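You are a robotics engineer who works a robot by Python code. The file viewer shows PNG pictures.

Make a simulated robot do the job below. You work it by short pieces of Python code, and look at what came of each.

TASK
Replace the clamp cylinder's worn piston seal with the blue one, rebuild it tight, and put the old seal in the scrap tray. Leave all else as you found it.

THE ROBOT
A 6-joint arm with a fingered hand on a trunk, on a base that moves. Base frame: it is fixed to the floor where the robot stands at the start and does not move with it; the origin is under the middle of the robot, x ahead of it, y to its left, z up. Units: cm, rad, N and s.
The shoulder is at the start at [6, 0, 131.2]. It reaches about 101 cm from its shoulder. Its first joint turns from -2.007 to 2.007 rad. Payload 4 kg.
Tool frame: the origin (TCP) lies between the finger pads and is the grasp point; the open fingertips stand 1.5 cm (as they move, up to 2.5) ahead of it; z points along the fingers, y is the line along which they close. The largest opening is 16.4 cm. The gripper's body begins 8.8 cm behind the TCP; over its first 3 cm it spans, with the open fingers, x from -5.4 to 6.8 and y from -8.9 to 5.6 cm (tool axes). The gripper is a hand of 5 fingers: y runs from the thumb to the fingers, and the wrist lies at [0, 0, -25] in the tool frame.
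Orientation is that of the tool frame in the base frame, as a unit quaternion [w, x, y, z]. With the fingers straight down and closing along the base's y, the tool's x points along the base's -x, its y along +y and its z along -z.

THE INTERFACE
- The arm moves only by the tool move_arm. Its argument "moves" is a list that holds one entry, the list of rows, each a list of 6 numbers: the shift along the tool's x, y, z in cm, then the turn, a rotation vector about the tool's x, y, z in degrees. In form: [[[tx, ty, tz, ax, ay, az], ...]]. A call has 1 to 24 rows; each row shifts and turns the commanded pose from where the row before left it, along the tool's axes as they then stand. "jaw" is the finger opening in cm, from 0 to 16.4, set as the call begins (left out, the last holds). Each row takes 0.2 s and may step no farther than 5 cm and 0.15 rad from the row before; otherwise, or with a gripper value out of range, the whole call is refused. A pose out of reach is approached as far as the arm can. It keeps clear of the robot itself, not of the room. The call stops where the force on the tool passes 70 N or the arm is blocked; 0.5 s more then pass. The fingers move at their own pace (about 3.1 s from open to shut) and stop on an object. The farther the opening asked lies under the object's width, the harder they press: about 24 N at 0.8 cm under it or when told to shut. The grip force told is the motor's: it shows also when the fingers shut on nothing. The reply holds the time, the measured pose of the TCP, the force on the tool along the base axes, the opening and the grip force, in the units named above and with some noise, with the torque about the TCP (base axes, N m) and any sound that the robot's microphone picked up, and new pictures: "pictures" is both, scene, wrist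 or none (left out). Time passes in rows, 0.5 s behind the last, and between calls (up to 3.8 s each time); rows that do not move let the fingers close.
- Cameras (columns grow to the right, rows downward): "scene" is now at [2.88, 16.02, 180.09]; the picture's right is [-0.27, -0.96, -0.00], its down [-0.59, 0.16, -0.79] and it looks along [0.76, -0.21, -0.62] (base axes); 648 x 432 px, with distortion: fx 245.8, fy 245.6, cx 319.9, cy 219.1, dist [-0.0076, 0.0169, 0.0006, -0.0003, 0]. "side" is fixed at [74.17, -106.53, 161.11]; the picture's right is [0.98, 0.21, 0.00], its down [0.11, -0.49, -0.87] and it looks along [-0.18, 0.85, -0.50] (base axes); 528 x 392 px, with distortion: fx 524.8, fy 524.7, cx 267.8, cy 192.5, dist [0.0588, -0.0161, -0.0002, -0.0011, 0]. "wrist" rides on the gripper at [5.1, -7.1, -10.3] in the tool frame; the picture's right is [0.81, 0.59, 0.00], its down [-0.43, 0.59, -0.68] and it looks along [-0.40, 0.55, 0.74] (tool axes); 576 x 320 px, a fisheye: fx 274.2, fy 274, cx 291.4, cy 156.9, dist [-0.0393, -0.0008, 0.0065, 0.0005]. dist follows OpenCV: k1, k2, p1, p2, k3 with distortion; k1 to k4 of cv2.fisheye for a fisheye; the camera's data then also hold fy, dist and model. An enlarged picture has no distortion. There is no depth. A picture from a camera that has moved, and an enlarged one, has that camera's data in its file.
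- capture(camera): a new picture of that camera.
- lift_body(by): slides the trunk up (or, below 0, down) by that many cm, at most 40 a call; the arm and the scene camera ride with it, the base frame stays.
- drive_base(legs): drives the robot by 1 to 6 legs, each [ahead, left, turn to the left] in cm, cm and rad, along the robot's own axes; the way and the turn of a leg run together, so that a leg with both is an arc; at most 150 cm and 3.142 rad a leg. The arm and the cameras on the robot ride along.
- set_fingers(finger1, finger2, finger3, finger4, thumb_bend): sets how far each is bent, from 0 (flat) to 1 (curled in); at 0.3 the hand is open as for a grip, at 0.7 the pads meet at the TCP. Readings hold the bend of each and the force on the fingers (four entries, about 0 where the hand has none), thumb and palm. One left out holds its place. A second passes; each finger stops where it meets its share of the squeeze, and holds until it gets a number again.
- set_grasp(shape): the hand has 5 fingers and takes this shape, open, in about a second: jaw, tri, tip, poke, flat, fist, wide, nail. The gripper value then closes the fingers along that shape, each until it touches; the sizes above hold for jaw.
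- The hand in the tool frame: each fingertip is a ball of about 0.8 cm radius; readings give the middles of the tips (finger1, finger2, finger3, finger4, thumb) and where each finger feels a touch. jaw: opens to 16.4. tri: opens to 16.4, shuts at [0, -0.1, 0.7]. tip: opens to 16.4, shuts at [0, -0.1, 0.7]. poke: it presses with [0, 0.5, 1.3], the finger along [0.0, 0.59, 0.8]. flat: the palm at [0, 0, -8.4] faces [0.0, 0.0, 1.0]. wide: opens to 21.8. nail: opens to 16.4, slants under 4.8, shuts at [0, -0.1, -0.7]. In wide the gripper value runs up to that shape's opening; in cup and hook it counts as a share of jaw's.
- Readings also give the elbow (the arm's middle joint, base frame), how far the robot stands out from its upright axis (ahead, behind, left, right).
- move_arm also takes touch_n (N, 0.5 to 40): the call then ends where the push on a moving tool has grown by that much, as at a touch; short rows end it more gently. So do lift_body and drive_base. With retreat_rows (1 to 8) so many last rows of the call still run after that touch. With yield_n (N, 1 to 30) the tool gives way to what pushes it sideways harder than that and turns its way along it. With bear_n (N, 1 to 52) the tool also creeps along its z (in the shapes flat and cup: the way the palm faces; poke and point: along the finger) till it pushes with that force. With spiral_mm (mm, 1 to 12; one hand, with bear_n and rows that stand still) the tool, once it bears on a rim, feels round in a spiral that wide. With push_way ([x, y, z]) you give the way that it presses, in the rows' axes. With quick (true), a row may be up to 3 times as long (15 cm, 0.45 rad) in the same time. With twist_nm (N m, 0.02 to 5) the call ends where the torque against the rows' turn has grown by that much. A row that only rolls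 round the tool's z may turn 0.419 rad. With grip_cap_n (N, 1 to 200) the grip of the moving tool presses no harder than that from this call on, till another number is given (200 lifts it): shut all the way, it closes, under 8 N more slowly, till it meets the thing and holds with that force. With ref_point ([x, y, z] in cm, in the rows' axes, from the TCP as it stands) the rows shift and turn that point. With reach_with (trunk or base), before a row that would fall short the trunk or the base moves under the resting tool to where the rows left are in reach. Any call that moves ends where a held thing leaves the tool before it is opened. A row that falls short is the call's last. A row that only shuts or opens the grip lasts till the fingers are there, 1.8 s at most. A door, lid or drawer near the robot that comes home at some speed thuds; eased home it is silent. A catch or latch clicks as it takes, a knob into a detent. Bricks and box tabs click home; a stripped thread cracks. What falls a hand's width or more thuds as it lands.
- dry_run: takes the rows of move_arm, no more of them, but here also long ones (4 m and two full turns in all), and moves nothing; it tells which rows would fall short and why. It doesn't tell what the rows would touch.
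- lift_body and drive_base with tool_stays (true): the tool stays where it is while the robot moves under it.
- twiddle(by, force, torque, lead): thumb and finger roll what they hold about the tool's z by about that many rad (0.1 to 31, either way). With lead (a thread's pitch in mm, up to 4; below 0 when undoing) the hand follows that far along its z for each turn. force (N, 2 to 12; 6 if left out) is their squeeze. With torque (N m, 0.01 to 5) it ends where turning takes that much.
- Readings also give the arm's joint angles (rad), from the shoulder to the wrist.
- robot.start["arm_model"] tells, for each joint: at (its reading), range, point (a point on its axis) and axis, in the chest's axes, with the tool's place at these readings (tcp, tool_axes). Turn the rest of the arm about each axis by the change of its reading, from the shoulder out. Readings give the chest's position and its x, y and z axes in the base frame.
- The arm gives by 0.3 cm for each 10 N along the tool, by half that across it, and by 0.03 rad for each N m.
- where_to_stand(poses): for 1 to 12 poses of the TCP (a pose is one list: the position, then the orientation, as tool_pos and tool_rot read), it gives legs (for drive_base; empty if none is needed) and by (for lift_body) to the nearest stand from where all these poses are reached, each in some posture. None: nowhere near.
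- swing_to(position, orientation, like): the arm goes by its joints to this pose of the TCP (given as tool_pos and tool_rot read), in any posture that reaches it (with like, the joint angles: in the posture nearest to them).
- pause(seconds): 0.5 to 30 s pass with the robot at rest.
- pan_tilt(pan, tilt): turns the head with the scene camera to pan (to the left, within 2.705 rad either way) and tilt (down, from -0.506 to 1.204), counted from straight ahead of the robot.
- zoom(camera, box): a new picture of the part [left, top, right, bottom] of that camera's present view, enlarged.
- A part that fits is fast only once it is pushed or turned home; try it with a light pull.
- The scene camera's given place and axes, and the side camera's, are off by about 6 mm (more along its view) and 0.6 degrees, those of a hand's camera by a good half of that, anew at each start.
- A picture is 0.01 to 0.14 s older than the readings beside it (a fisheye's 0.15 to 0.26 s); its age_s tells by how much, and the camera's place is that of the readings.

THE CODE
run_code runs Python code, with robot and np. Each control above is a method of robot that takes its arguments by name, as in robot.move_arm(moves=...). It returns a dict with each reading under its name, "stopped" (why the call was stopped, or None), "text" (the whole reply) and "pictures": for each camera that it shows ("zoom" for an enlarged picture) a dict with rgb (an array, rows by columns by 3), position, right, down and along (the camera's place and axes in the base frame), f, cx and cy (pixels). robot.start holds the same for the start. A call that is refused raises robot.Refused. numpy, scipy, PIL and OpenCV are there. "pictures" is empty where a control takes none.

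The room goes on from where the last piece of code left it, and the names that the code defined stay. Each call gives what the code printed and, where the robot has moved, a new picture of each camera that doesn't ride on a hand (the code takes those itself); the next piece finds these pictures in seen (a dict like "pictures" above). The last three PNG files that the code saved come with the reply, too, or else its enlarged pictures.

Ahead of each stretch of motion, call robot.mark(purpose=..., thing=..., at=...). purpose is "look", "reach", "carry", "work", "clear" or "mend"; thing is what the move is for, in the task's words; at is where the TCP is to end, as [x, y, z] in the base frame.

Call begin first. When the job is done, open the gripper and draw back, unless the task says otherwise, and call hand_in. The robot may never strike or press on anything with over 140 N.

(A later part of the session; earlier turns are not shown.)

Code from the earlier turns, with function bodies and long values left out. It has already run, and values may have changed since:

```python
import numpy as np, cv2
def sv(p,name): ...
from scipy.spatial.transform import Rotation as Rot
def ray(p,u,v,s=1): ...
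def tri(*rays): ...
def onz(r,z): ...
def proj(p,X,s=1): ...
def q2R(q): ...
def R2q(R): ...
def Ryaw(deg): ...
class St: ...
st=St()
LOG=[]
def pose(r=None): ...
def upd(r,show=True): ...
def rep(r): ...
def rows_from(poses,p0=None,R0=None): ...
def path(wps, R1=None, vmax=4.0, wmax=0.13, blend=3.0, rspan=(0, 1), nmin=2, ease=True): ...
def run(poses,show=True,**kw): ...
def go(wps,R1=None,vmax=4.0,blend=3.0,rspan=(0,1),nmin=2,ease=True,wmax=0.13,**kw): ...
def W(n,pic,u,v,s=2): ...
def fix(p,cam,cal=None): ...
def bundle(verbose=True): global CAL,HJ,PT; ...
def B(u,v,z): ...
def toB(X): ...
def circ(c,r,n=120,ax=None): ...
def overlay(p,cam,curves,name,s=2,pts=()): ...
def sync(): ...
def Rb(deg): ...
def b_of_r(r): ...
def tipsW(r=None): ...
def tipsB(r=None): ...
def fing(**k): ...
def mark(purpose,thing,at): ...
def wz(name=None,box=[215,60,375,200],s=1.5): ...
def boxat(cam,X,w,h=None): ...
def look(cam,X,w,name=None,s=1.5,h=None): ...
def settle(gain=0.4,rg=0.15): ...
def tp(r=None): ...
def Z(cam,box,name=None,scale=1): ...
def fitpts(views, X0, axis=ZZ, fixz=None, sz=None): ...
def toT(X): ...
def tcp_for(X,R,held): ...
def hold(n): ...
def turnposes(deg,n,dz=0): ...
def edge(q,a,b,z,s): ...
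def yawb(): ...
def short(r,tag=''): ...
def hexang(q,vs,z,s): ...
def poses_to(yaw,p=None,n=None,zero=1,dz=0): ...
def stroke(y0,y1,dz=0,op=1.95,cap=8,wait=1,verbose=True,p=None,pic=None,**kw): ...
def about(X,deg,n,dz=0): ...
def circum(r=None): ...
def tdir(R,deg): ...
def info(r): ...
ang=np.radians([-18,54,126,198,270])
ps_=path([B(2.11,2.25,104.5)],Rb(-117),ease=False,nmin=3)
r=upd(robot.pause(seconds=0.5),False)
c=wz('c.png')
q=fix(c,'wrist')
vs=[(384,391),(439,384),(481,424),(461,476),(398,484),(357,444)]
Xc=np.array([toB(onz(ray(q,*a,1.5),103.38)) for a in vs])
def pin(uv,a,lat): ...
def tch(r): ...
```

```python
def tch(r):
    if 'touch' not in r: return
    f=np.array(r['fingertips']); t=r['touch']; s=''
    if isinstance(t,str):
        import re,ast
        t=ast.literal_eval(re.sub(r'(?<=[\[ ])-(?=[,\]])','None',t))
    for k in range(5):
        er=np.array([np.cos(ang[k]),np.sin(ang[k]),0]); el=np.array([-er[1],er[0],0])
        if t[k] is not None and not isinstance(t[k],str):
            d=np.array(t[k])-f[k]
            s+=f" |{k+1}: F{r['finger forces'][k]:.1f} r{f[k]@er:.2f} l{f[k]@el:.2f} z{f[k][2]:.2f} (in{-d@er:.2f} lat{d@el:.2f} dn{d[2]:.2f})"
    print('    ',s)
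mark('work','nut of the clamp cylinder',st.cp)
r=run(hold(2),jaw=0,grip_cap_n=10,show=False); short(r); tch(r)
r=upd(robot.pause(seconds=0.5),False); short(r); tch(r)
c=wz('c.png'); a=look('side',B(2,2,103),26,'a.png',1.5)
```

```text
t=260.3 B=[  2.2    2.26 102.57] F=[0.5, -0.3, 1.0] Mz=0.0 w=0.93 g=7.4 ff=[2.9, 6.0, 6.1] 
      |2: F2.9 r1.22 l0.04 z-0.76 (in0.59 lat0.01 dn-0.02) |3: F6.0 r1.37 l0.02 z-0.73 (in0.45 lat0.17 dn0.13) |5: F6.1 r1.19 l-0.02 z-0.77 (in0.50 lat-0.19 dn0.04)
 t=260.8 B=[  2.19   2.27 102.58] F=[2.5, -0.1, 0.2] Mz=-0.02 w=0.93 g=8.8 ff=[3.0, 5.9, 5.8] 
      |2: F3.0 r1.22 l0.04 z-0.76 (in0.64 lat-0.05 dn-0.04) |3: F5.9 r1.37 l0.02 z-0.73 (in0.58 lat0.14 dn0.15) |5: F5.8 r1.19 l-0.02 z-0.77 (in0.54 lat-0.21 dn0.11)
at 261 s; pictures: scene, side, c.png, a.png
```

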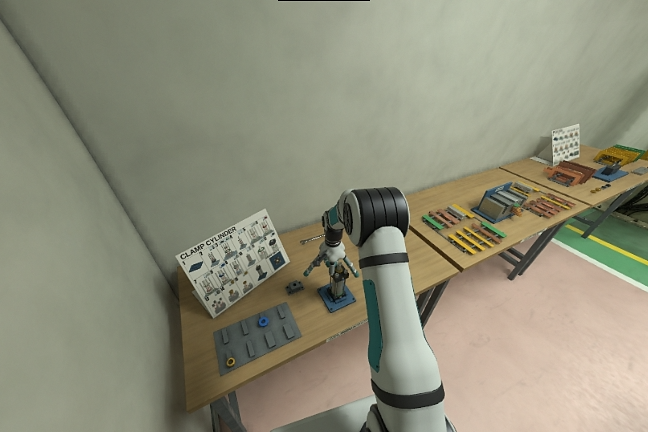

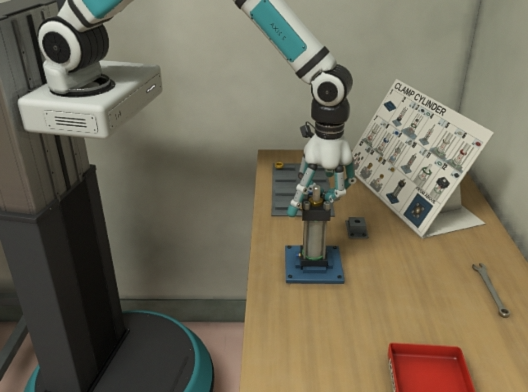

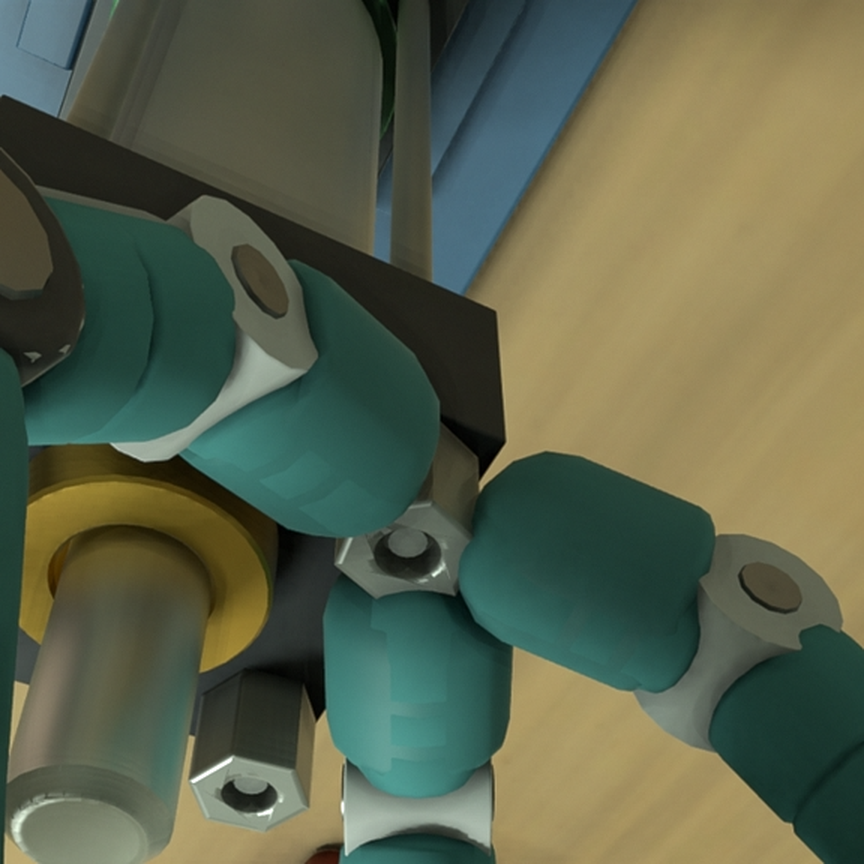

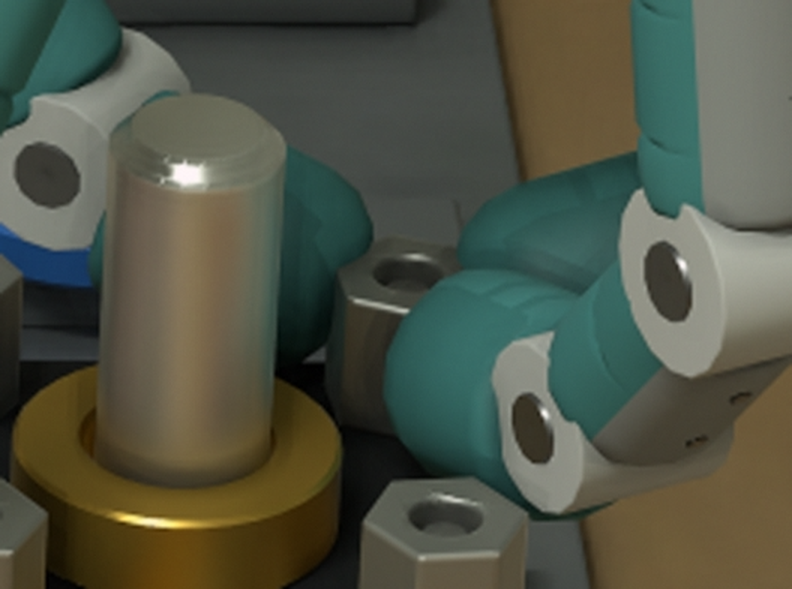

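```python
for cap in (16,24):
    r=run(hold(1),jaw=0,grip_cap_n=cap,show=False); short(r); tch(r)
    f=np.array(r['fingertips'])
    if np.hypot(*r['force'][:2])>3.2 or r['grip_width']<0.55: break
c=wz('c.png')
```

```text
t=261.5 B=[  2.19   2.28 102.57] F=[1.7, 0.1, 0.3] Mz=-0.03 w=0.88 g=15.4 ff=[6.3, 9.5, 11.5] 
      |2: F6.3 r1.22 l0.04 z-0.76 (in0.67 lat0.07 dn-0.06) |3: F9.5 r1.37 l0.02 z-0.73 (in0.51 lat0.20 dn0.33) |5: F11.5 r1.19 l-0.02 z-0.77 (in0.47 lat-0.25 dn0.35)
 t=262.1 B=[  2.18   2.28 102.58] F=[1.0, -0.2, 0.1] Mz=-0.02 w=0.85 g=23.6 ff=[10.3, 14.6, 19.9] 
      |2: F10.3 r1.22 l0.04 z-0.76 (in0.52 lat-0.06 dn0.21) |3: F14.6 r1.37 l0.02 z-0.73 (in0.52 lat0.22 dn0.40) |5: F19.9 r1.19 l-0.02 z-0.77 (in0.54 lat-0.20 dn0.50)
at 262 s; pictures: scene, side, c.png
```

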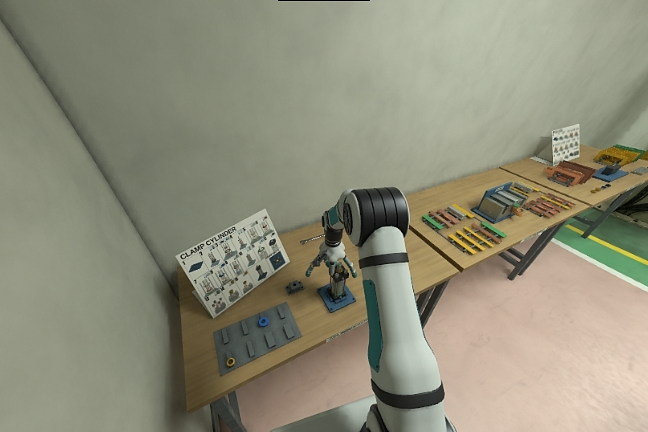

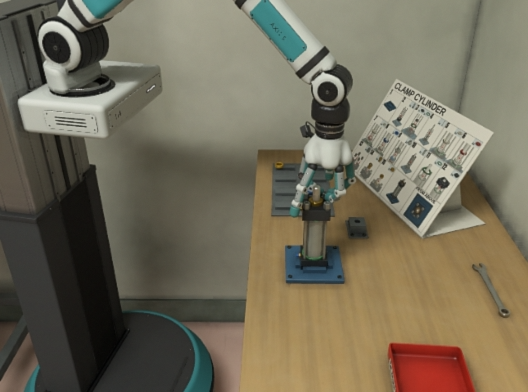

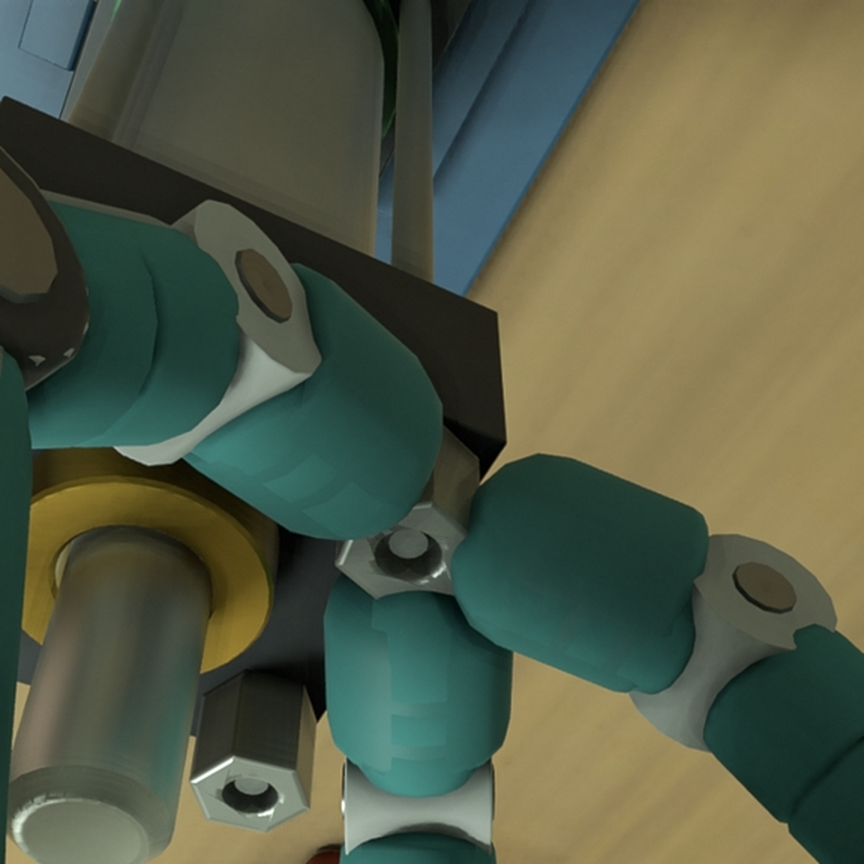

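```python
for y in (-112,-106):
    r=run(poses_to(y,zero=0),show=False); print(y,r['moment']); short(r); tch(r)
    if np.hypot(*r['force'][:2])>3.2: break
r=upd(robot.pause(seconds=0.5),False); short(r); tch(r)
c=wz('c.png')
```

```text
-112 [-0.02, 0.05, -0.07]
 t=262.8 B=[  2.18   2.34 102.58] F=[1.4, 2.3, 0.1] Mz=-0.07 w=0.84 g=23.7 ff=[10.3, 15.5, 21.3] 
      |2: F10.3 r1.23 l0.09 z-0.79 (in0.61 lat-0.06 dn0.31) |3: F15.5 r1.39 l0.06 z-0.72 (in0.51 lat0.36 dn0.43) |5: F21.3 r1.19 l-0.02 z-0.77 (in0.46 lat-0.19 dn0.48)
-106 [0.0, 0.05, -0.1]
 t=263.4 B=[  2.1    2.37 102.56] F=[0.4, 2.1, -0.3] Mz=-0.1 w=0.84 g=24.4 ff=[10.6, 15.1, 22.2] 
      |2: F10.6 r1.09 l0.17 z-0.84 (in0.51 lat-0.15 dn0.28) |3: F15.1 r1.35 l0.21 z-0.67 (in0.53 lat-0.02 dn0.16) |5: F22.2 r1.19 l-0.02 z-0.77 (in0.43 lat-0.20 dn0.53)
 t=263.9 B=[  2.1    2.37 102.57] F=[0.1, 2.0, 0.6] Mz=-0.1 w=0.86 g=24.2 ff=[10.5, 15.0, 22.5] 
      |2: F10.5 r1.09 l0.17 z-0.84 (in0.49 lat-0.18 dn0.22) |3: F15.0 r1.35 l0.21 z-0.67 (in0.46 lat0.08 dn0.07) |5: F22.5 r1.19 l-0.02 z-0.77 (in0.49 lat-0.14 dn0.49)
at 264 s; pictures: scene, side, c.png
```

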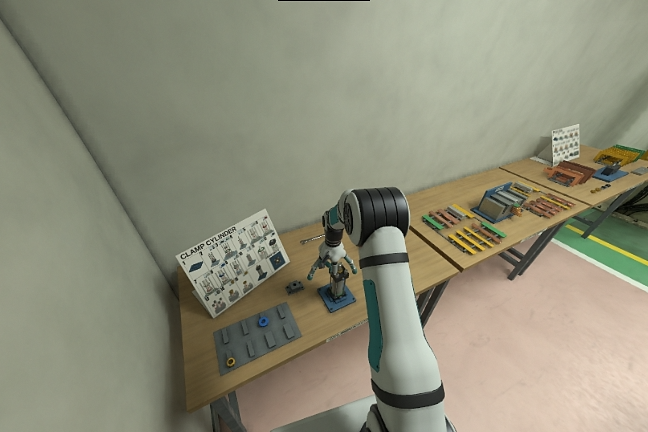

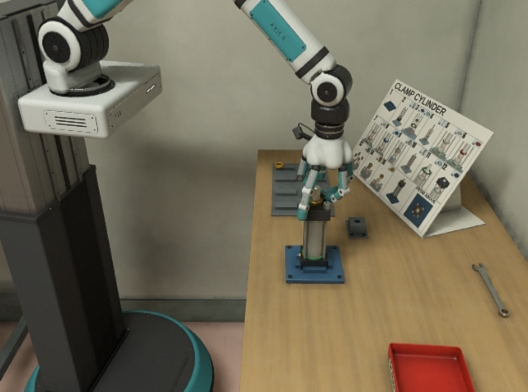

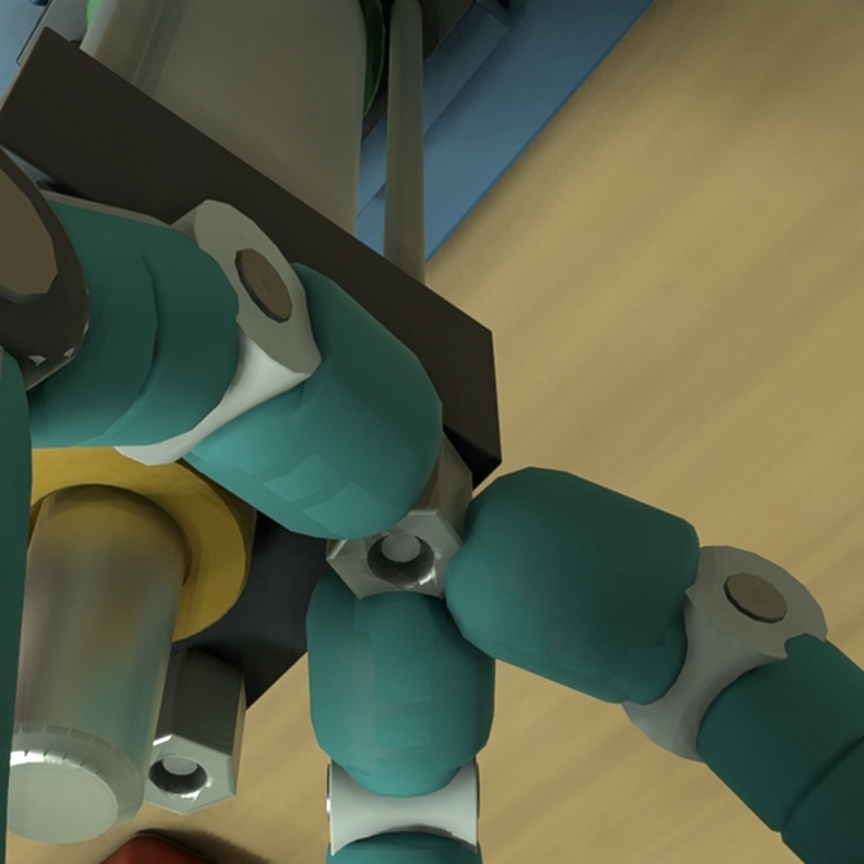

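```python
b=look('scene',B(0,2,103),20,'b.png',1.5); a=look('side',B(0,2,103),30,'a.png',1.5)
c2=Z('wrist',[150,20,330,200],'c.png',1.0)
```

```text
at 264 s; pictures: b.png, a.png, c.png
```

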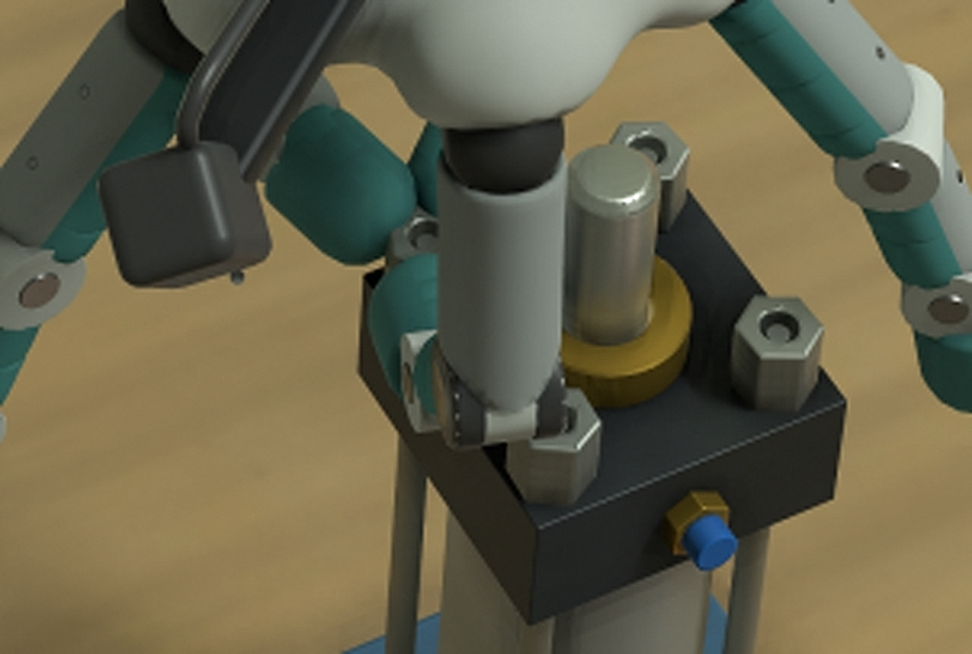

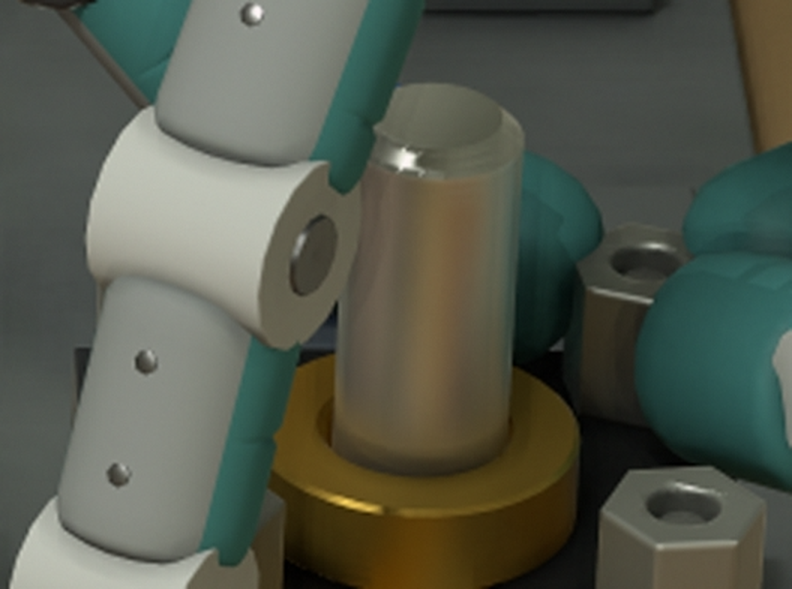

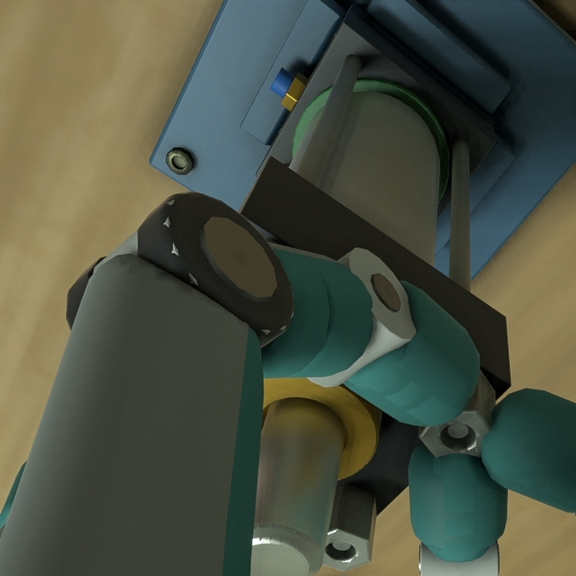

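```python
for y in (-101,-96):
    r=run(poses_to(y,zero=0),show=False); print(y,r['moment']); short(r); tch(r)
    t=r['touch'][4]; 
    if np.hypot(*r['force'][:2])>3.2 or np.hypot(t[0],t[1])>1.0: break
c=wz('c.png')
```

```text
-101 [-0.04, 0.11, -0.2]
 t=264.6 B=[  2.06   2.33 102.59] F=[0.1, 2.1, 0.7] Mz=-0.2 w=0.85 g=24.3 ff=[11.3, 15.1, 25.6] 
      |2: F11.3 r1.09 l0.17 z-0.84 (in0.49 lat-0.17 dn0.29) |3: F15.1 r1.35 l0.21 z-0.67 (in0.39 lat-0.10 dn0.29) |5: F25.6 r1.19 l-0.02 z-0.77 (in0.54 lat-0.13 dn0.34)
-96 [-0.13, 0.34, -0.46]
 t=265.3 B=[  2.25   2.41 102.68] F=[-0.8, 3.0, 2.3] Mz=-0.46 w=0.81 g=24.3 ff=[9.7, 15.6, 42.2] 
      |2: F9.7 r1.20 l0.09 z-0.77 (in0.63 lat0.09 dn0.16) |3: F15.6 r1.35 l0.21 z-0.67 (in0.35 lat-0.16 dn0.34) |5: F42.2 r1.19 l0.02 z-0.72 (in0.49 lat-0.16 dn0.49)
at 265 s; pictures: scene, side, c.png
```

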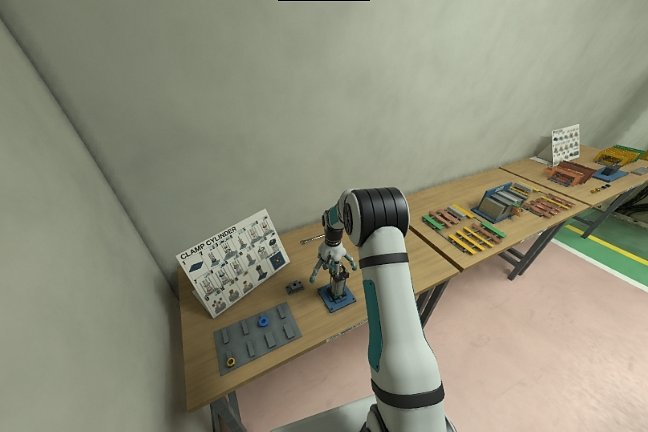

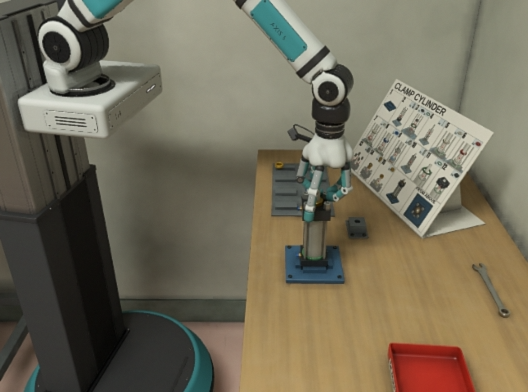

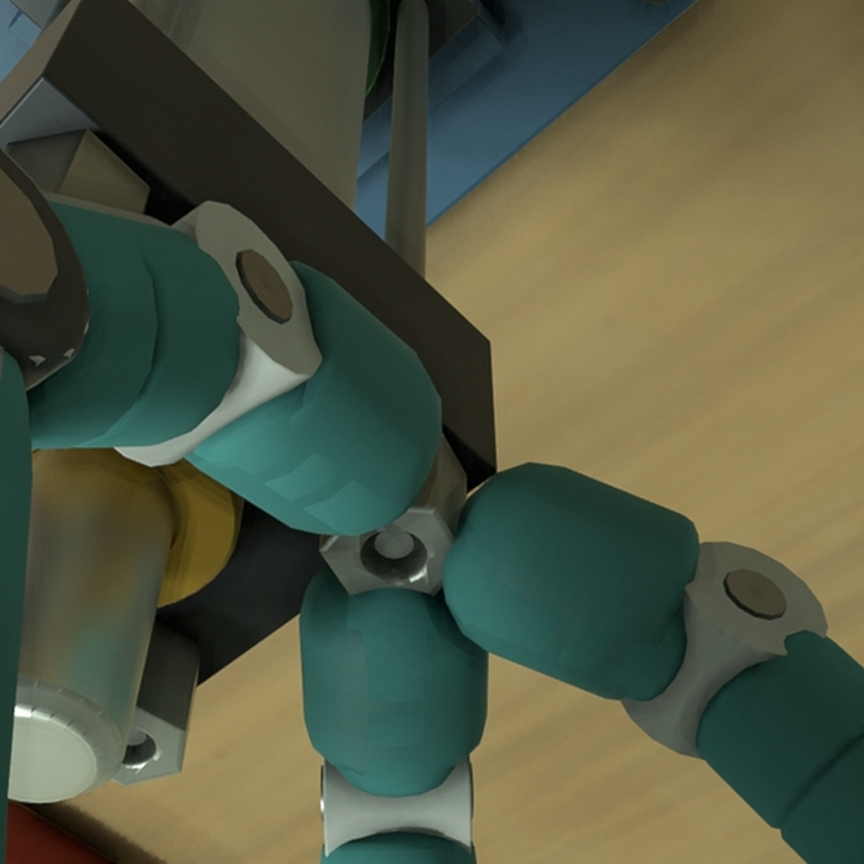

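```python
r=run(poses_to(-110,zero=0),show=False); print(r['moment']); short(r); tch(r)
c1=wz('b.png')
r=run(poses_to(-117,zero=0)+[],jaw=2.0,show=False); short(r); tch(r)
r=upd(robot.pause(seconds=0.5),False); short(r); tch(r)
c=Z('wrist',[255,115,325,185],'c.png',2)
```

```text
[-0.07, 0.01, -0.07]
 t=266.0 B=[  2.08   2.26 102.63] F=[1.1, 2.9, -0.8] Mz=-0.07 w=0.83 g=23.5 ff=[13.1, 13.7, 22.0] 
      |2: F13.1 r1.23 l-0.17 z-0.76 (in0.68 lat-0.03 dn0.25) |3: F13.7 r1.38 l0.06 z-0.64 (in0.57 lat0.23 dn0.35) |5: F22.0 r1.19 l0.02 z-0.72 (in0.43 lat-0.22 dn0.33)
 t=266.7 B=[  2.1    2.28 102.65] F=[1.4, 0.4, 0.2] Mz=-0.03 w=1.04 g=0.1 ff=[0.5, 0.6, 0.6] 
      |2: F0.5 r1.32 l-0.10 z-0.68 (in0.70 lat-0.06 dn-0.04) |3: F0.6 r1.56 l-0.02 z-0.58 (in0.75 lat0.20 dn0.00) |5: F0.6 r1.33 l-0.03 z-0.79 (in0.57 lat-0.16 dn0.11)
 t=267.5 B=[  2.07   2.29 102.62] F=[-0.2, -0.5, -0.5] Mz=0.01 w=2.06 g=0.0 ff=[0.0, 0.0, 0.0]
at 267 s; pictures: scene, side, b.png, c.png
```

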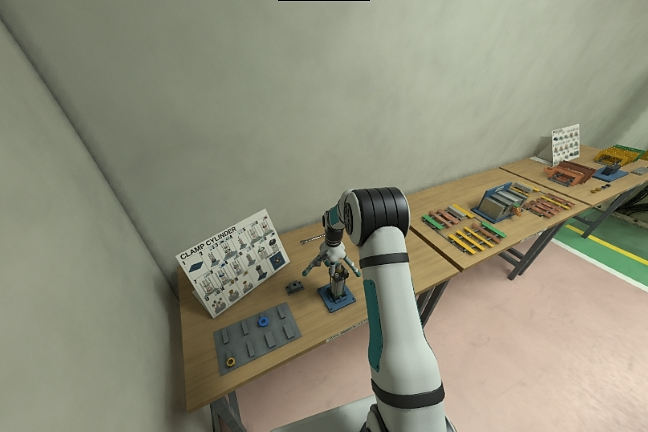

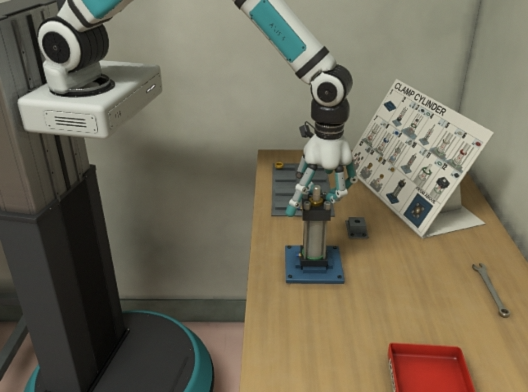

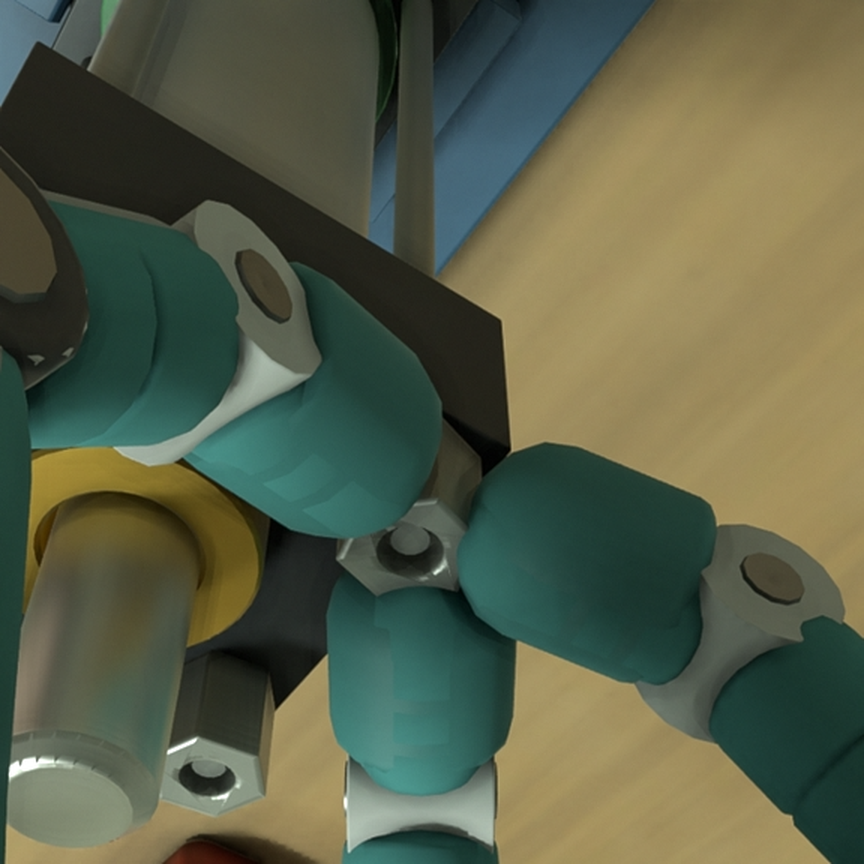

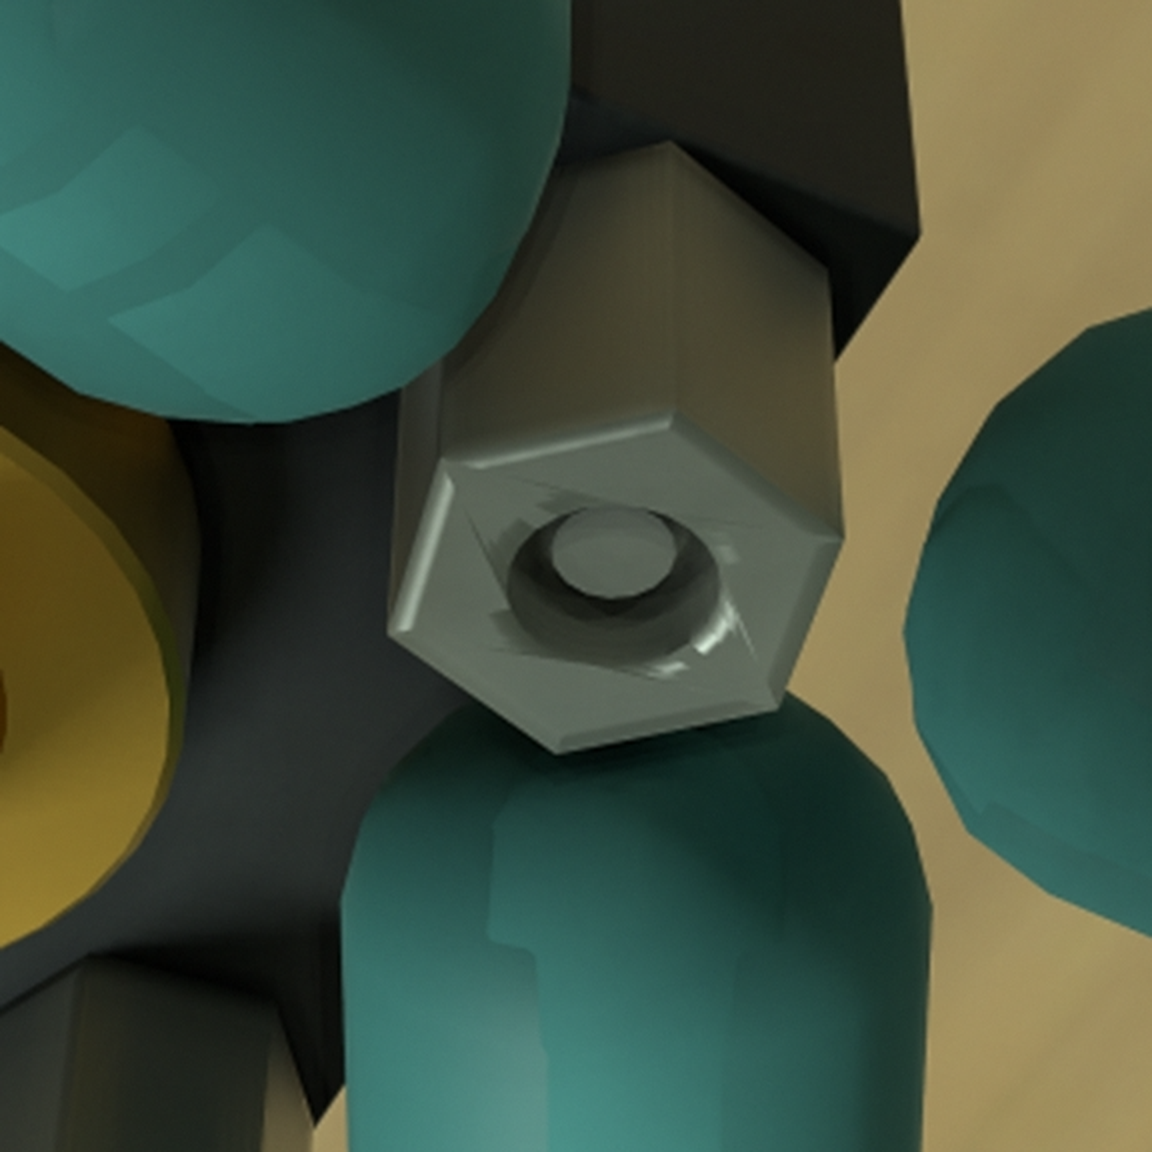

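```python
q=fix(c,'wrist')
vs=[(444,458),(672,412),(842,537),(779,710),(556,754),(389,634)]
print(hexang(q,vs+vs[:1],103.38,2))
Xc=np.array([toB(onz(ray(q,*a,2),103.38)) for a in vs]); print(Xc.mean(0))
E=np.array([toB(onz(ray(q,*a,2),101.97)) for a in [(572,90),(920,235),(836,360),(345,1085),(315,1125)]]); print(E.round(2))
print(np.degrees(np.arctan2(*(E[1]-E[0])[[1,0]])),np.degrees(np.arctan2(*(E[4]-E[1])[[1,0]])))
q1=fix(c1,'wrist')
```

```text
(np.float64(-17.2), array([0.72, 0.73, 0.76, 0.75, 0.75, 0.75]))
[  2.105   2.186 103.38 ]
[[  1.56   2.94 101.97]
 [  2.86   2.95 101.97]
 [  2.87   2.36 101.97]
 [  2.93  -1.78 101.97]
 [  2.92  -2.05 101.97]]
0.5217208246903953 -89.36116917124954
at 267 s; pictures: none, as the robot has not moved
```

```python
def pin2(pic,uv,s,a,lat,rr):
    q=fix(pic,'wrist'); o,d=ray(q,*uv,s); p,R=pose(rr); o=R.T@(o-p); d=R.T@d
    a=np.radians(a); er=np.array([np.cos(a),np.sin(a),0]); el=np.array([-er[1],er[0],0])
    t=(lat-o@el)/(d@el); X=o+t*d; return round(X@er,2),round(X[2],2)
rr=[r for r in LOG if r['time_s']==263.9][0]
print('PIP',pin2(c2,(240,255),1,270,0.85,rr),'DIP',pin2(c2,(387,291),1,270,0.75,rr))
def Rt(N,tau,psi,axis=(0,0)):
    o=B(N[0],N[1],0)-B(axis[0],axis[1],0); o/=np.linalg.norm(o)
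    return Rot.from_rotvec(np.radians(tau)*np.cross([0,0,1],o)).as_matrix()@Rb(psi)
def dcyl(P,c,r,ztop):
    h=np.hypot(P[:,0]-c[0],P[:,1]-c[1])-r; v=P[:,2]-ztop
    return np.where((h>0)&(v>0),np.hypot(h,v),np.maximum(h,v))
def clear(N,tau,psi,z,rt,rad=0.8):
    R=Rt(N,tau,psi); p=B(N[0],N[1],z); out={}
    for k in (1,2,4):
        er=np.array([np.cos(ang[k]),np.sin(ang[k]),0]); ez=np.array([0,0,1.])
        J=[(rt,-0.75),(rt+2.15,-0.87),(rt*0.6+4.9,-2.9)]
        P=[]
        for a,b in zip(J[:-1],J[1:]):
            for t in np.linspace(0,1,9): P.append(p+R@(er*(a[0]+t*(b[0]-a[0]))+ez*(a[1]+t*(b[1]-a[1]))))
        P=np.array([toB(x) for x in P])
        d={'nb':min(dcyl(P,(-N[0],N[1]),0.75,103.38).min(),dcyl(P,(N[0],-N[1]),0.75,103.38).min())-rad,'rod':dcyl(P,(0,0),0.8,106.07).min()-rad,'bush':dcyl(P,(0,0),1.5,102.96).min()-rad}
        nail=toB(p+R@(er*(rt-0.5)+ez*-0.1))[2]
        out[k]=(round(d['nb'],2),round(d['rod'],2),round(d['bush'],2),round(103.38-nail,2))
    return out
N=(2.155,2.155)
print('check',clear(N,0,-106,102.57,1.19)[4],clear(N,0,-101,102.59,1.19)[4])
for tau,z in ((15,102.85),(20,102.75)):
    for psi in (-152,-144,-130,-117,-100,-90,-85):
        print(tau,psi,'closed',{k:tuple(float(x) for x in v) for k,v in clear(N,tau,psi,z,1.2).items()},'open nb',[float(v[0]) for v in clear(N,tau,psi,z,1.75).values()])
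```

```text
PIP (np.float64(5.49), np.float64(-3.57)) DIP (np.float64(3.13), np.float64(-1.0))
check (np.float64(-0.17), np.float64(1.07), np.float64(0.42), np.float64(0.71)) (np.float64(-0.37), np.float64(0.93), np.float64(0.31), np.float64(0.69))
15 -152 closed {1: (2.5, 2.19, 1.55, 0.49), 2: (0.32, 0.41, 0.41, 0.29), 4: (2.43, 2.16, 1.52, 0.49)} open nb [2.49, 0.27, 2.43]
15 -144 closed {1: (2.71, 2.32, 1.66, 0.52), 2: (0.23, 0.74, 0.52, 0.31), 4: (2.14, 2.02, 1.4, 0.46)} open nb [2.73, 0.18, 2.13]
15 -130 closed {1: (2.99, 2.5, 1.84, 0.55), 2: (0.35, 1.21, 0.75, 0.34), 4: (1.49, 1.76, 1.17, 0.42)} open nb [3.13, 0.23, 1.48]
15 -117 closed {1: (3.24, 2.64, 1.96, 0.58), 2: (0.83, 1.5, 0.95, 0.38), 4: (0.83, 1.5, 0.95, 0.38)} open nb [3.48, 0.78, 0.78]
15 -100 closed {1: (3.54, 2.76, 2.07, 0.6), 2: (1.69, 1.84, 1.23, 0.43), 4: (0.27, 1.09, 0.68, 0.33)} open nb [3.89, 1.68, 0.16]
15 -90 closed {1: (3.69, 2.79, 2.11, 0.61), 2: (2.14, 2.02, 1.4, 0.46), 4: (0.23, 0.74, 0.52, 0.31)} open nb [4.09, 2.13, 0.18]
15 -85 closed {1: (3.75, 2.8, 2.11, 0.61), 2: (2.33, 2.11, 1.47, 0.48), 4: (0.27, 0.54, 0.45, 0.29)} open nb [4.18, 2.32, 0.23]
20 -152 closed {1: (2.54, 2.24, 1.57, 0.61), 2: (0.44, 0.49, 0.46, 0.34), 4: (2.48, 2.21, 1.54, 0.61)} open nb [2.53, 0.41, 2.47]
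20 -144 closed {1: (2.75, 2.36, 1.68, 0.64), 2: (0.34, 0.82, 0.56, 0.37), 4: (2.19, 2.08, 1.42, 0.57)} open nb [2.77, 0.29, 2.18]
20 -130 closed {1: (3.03, 2.54, 1.85, 0.69), 2: (0.45, 1.29, 0.78, 0.41), 4: (1.55, 1.82, 1.19, 0.52)} open nb [3.16, 0.34, 1.54]
20 -117 closed {1: (3.27, 2.68, 1.98, 0.73), 2: (0.91, 1.57, 0.98, 0.46), 4: (0.91, 1.57, 0.98, 0.46)} open nb [3.51, 0.87, 0.87]
20 -100 closed {1: (3.56, 2.79, 2.09, 0.76), 2: (1.75, 1.9, 1.26, 0.53), 4: (0.38, 1.17, 0.72, 0.4)} open nb [3.9, 1.73, 0.28]
20 -90 closed {1: (3.71, 2.82, 2.12, 0.77), 2: (2.19, 2.08, 1.42, 0.57), 4: (0.34, 0.82, 0.56, 0.37)} open nb [4.11, 2.18, 0.29]
20 -85 closed {1: (3.78, 2.83, 2.13, 0.77), 2: (2.38, 2.16, 1.5, 0.59), 4: (0.4, 0.62, 0.49, 0.35)} open nb [4.2, 2.37, 0.36]
at 267 s; pictures: none, as the robot has not moved
```

```python
NP=np.array([2.13,2.22]); TAU=15; ZG=102.70
def Pn(psi,N=None,z=None,tau=None):
    N=NP if N is None else N
    return (B(N[0],N[1],ZG if z is None else z),Rt(np.sign(N),TAU if tau is None else tau,psi))
def rolls(a,b,n=None,z0=None,z1=None,N=None):
    n=n or int(np.ceil(abs(b-a)/23.95)); z0=ZG if z0 is None else z0; z1=z0 if z1 is None else z1
    return [Pn(a+(b-a)*(i+1)/n,N,z0+(z1-z0)*(i+1)/n) for i in range(n)]
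mark('work','nut of the clamp cylinder',Pn(-117)[0])
p1,R1=Pn(-122)
ps_=path([p1],R1,ease=False,wmax=0.11)+rolls(-122,-154)
r=run(ps_,show=False); short(r); tch(r)
c=wz('c.png')
if not r['stopped'] and max(r['finger forces'])<1:
    r=run(hold(1),jaw=0,grip_cap_n=24,show=False); short(r); tch(r)
a=look('side',B(2,2,103),30,'a.png',1.5); b=wz('b.png')
```

```text
t=269.1 B=[  2.2    2.28 102.82] F=[0.2, -0.5, 0.5] Mz=0.0 w=2.05 g=0.1 ff=[0.0, 0.0, 0.1] 
 t=270.4 B=[  2.21   2.27 102.77] F=[0.2, -0.4, 0.4] Mz=0.01 w=1.06 g=17.2 ff=[8.8, 9.4, 13.8] 
      |2: F8.8 r1.39 l0.02 z-0.80 (in0.62 lat-0.18 dn0.36) |3: F9.4 r1.45 l0.05 z-0.86 (in0.46 lat-0.15 dn0.17) |5: F13.8 r1.14 l-0.03 z-0.78 (in0.60 lat0.07 dn0.51)
at 270 s; pictures: scene, side, c.png, a.png, b.png
```

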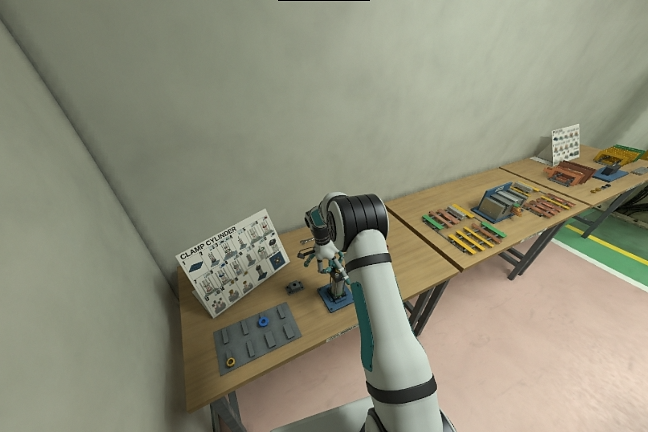

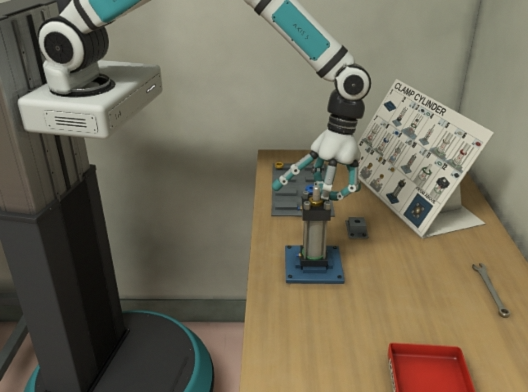

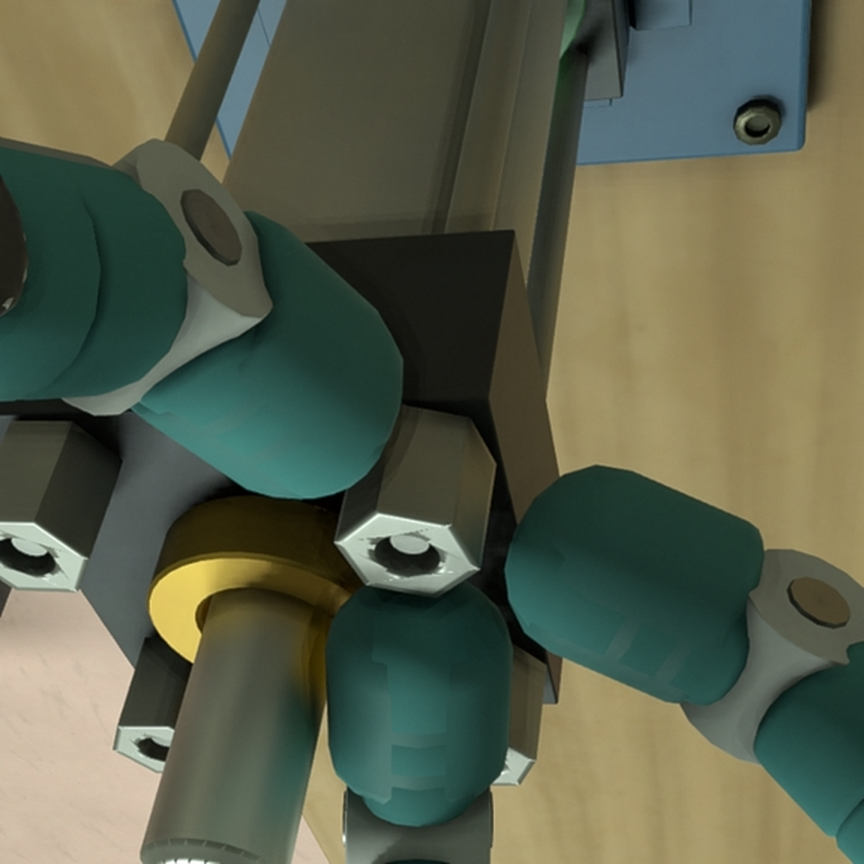

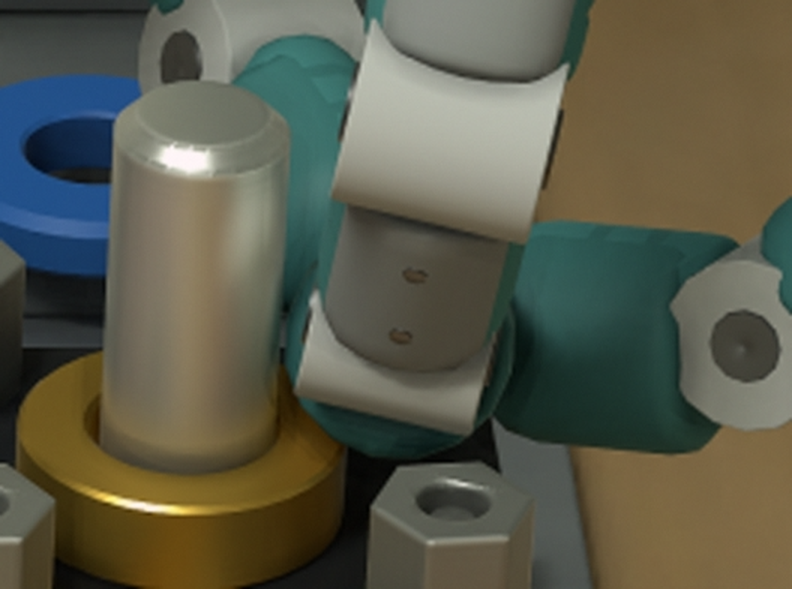

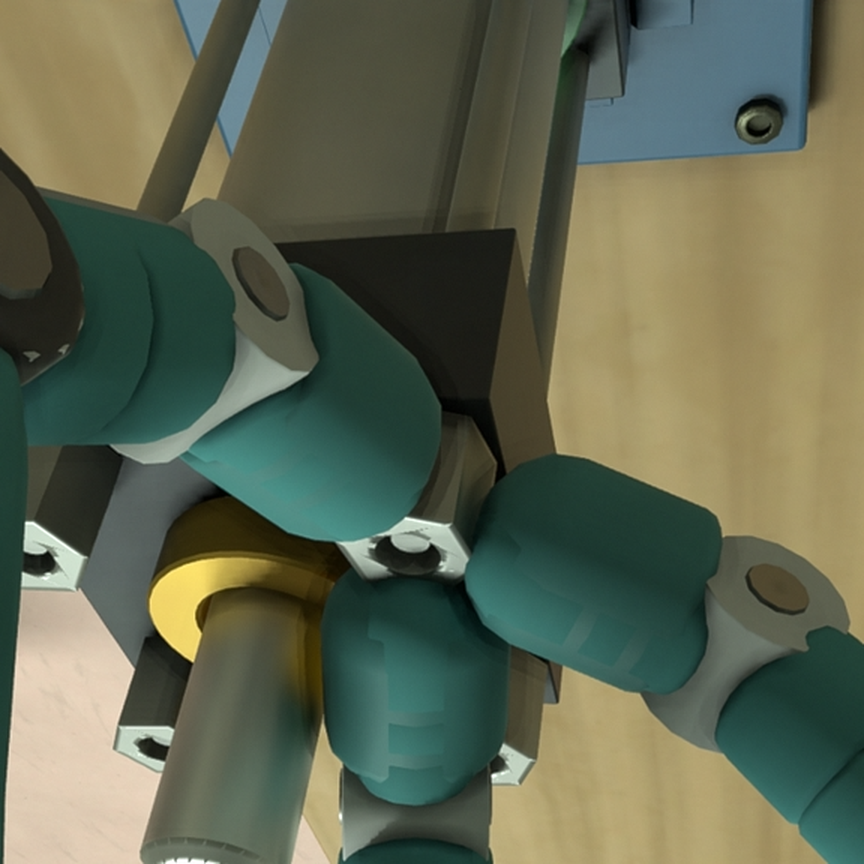

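```python
def roll(deg,n=1,dz=0):
    out=[]
    for i in range(n):
        f=(i+1)/n
        out.append((st.cp-st.cR[:,2]*dz*f,st.cR@Rot.from_euler('z',-deg*f,degrees=True).as_matrix()))
    return out
for i,d in enumerate((24,24,22)):
    r=run(roll(d,2),show=False); print(r['moment']); short(r); tch(r)
    wz('abc'[i]+'.png',s=1)
    if np.hypot(*r['force'][:2])>3.5 or r['grip_width']<0.5: break
```

```text
[0.03, -0.03, -0.07]
 t=271.3 B=[  2.21   2.25 102.78] F=[0.2, -0.8, 0.4] Mz=-0.07 w=0.99 g=23.2 ff=[8.7, 11.1, 14.4] 
      |2: F8.7 r1.29 l0.26 z-0.86 (in0.62 lat-0.01 dn0.81) |3: F11.1 r1.36 l0.26 z-0.83 (in0.45 lat0.01 dn0.03) |5: F14.4 r1.14 l-0.03 z-0.78 (in0.48 lat-0.21 dn0.45)
[-0.02, -0.01, -0.07]
 t=272.2 B=[  2.11   2.32 102.67] F=[0.3, 2.3, -0.4] Mz=-0.07 w=0.91 g=21.8 ff=[8.4, 10.6, 16.2] 
      |2: F8.4 r1.08 l0.15 z-0.85 (in0.53 lat0.28 dn0.63) |3: F10.6 r1.47 l-0.08 z-0.69 (in0.57 lat0.39 dn0.50) |5: F16.2 r1.14 l-0.03 z-0.78 (in0.40 lat-0.27 dn0.44)
[-0.05, -0.17, -0.07]
 t=273.2 B=[  2.13   2.37 102.75] F=[-1.6, 1.7, 1.4] Mz=-0.07 w=0.83 g=23.8 ff=[10.8, 14.0, 23.9] 
      |2: F10.8 r1.03 l0.08 z-0.87 (in0.60 lat0.03 dn0.72) |3: F14.0 r1.44 l-0.03 z-0.77 (in0.55 lat0.36 dn0.74) |5: F23.9 r1.18 l-0.02 z-0.65 (in0.38 lat-0.33 dn0.25)
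at 273 s; pictures: scene, side, a.png, b.png, c.png
```

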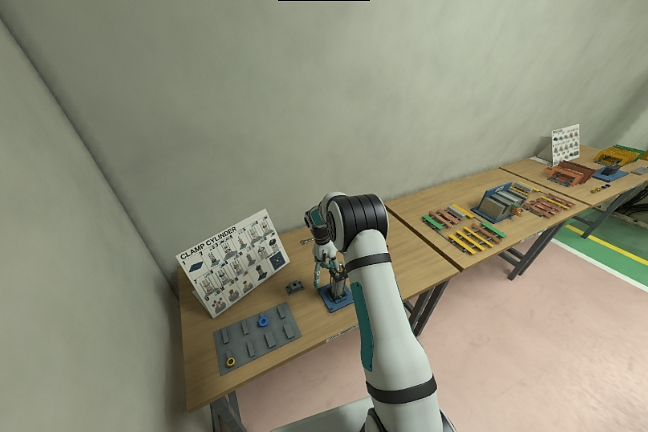

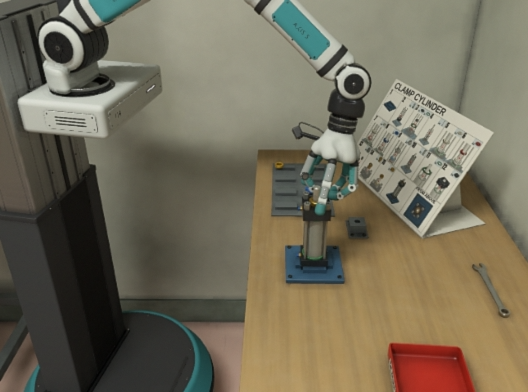

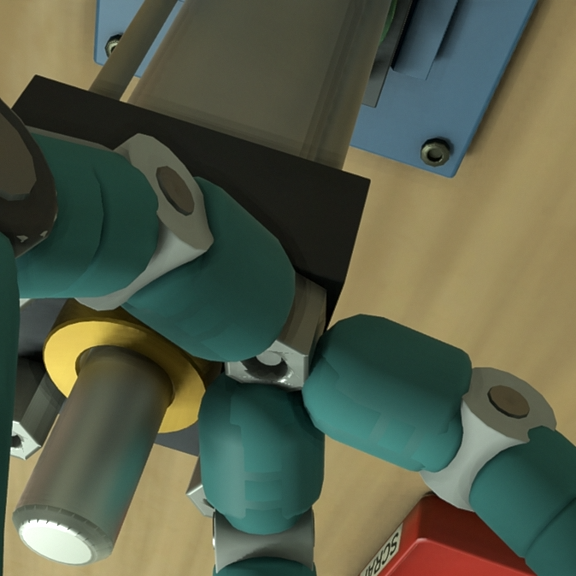

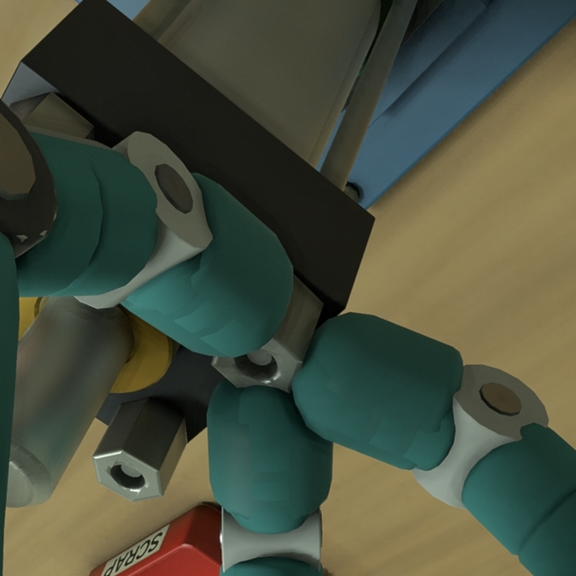

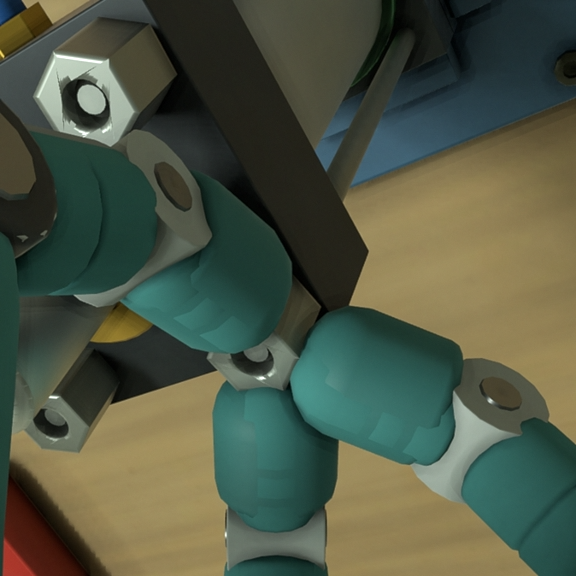

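```python
r=run(hold(1)+roll(-70,3),jaw=2.0,show=False); short(r); tch(r)
r=upd(robot.pause(seconds=0.5),False)
c=Z('wrist',[255,115,325,185],'c.png',2)
```

```text
t=275.3 B=[  2.23   2.22 102.77] F=[-0.2, 0.3, 1.2] Mz=0.01 w=2.01 g=0.0 ff=[0.0, 0.0, 0.0]
at 276 s; pictures: scene, side, c.png
```

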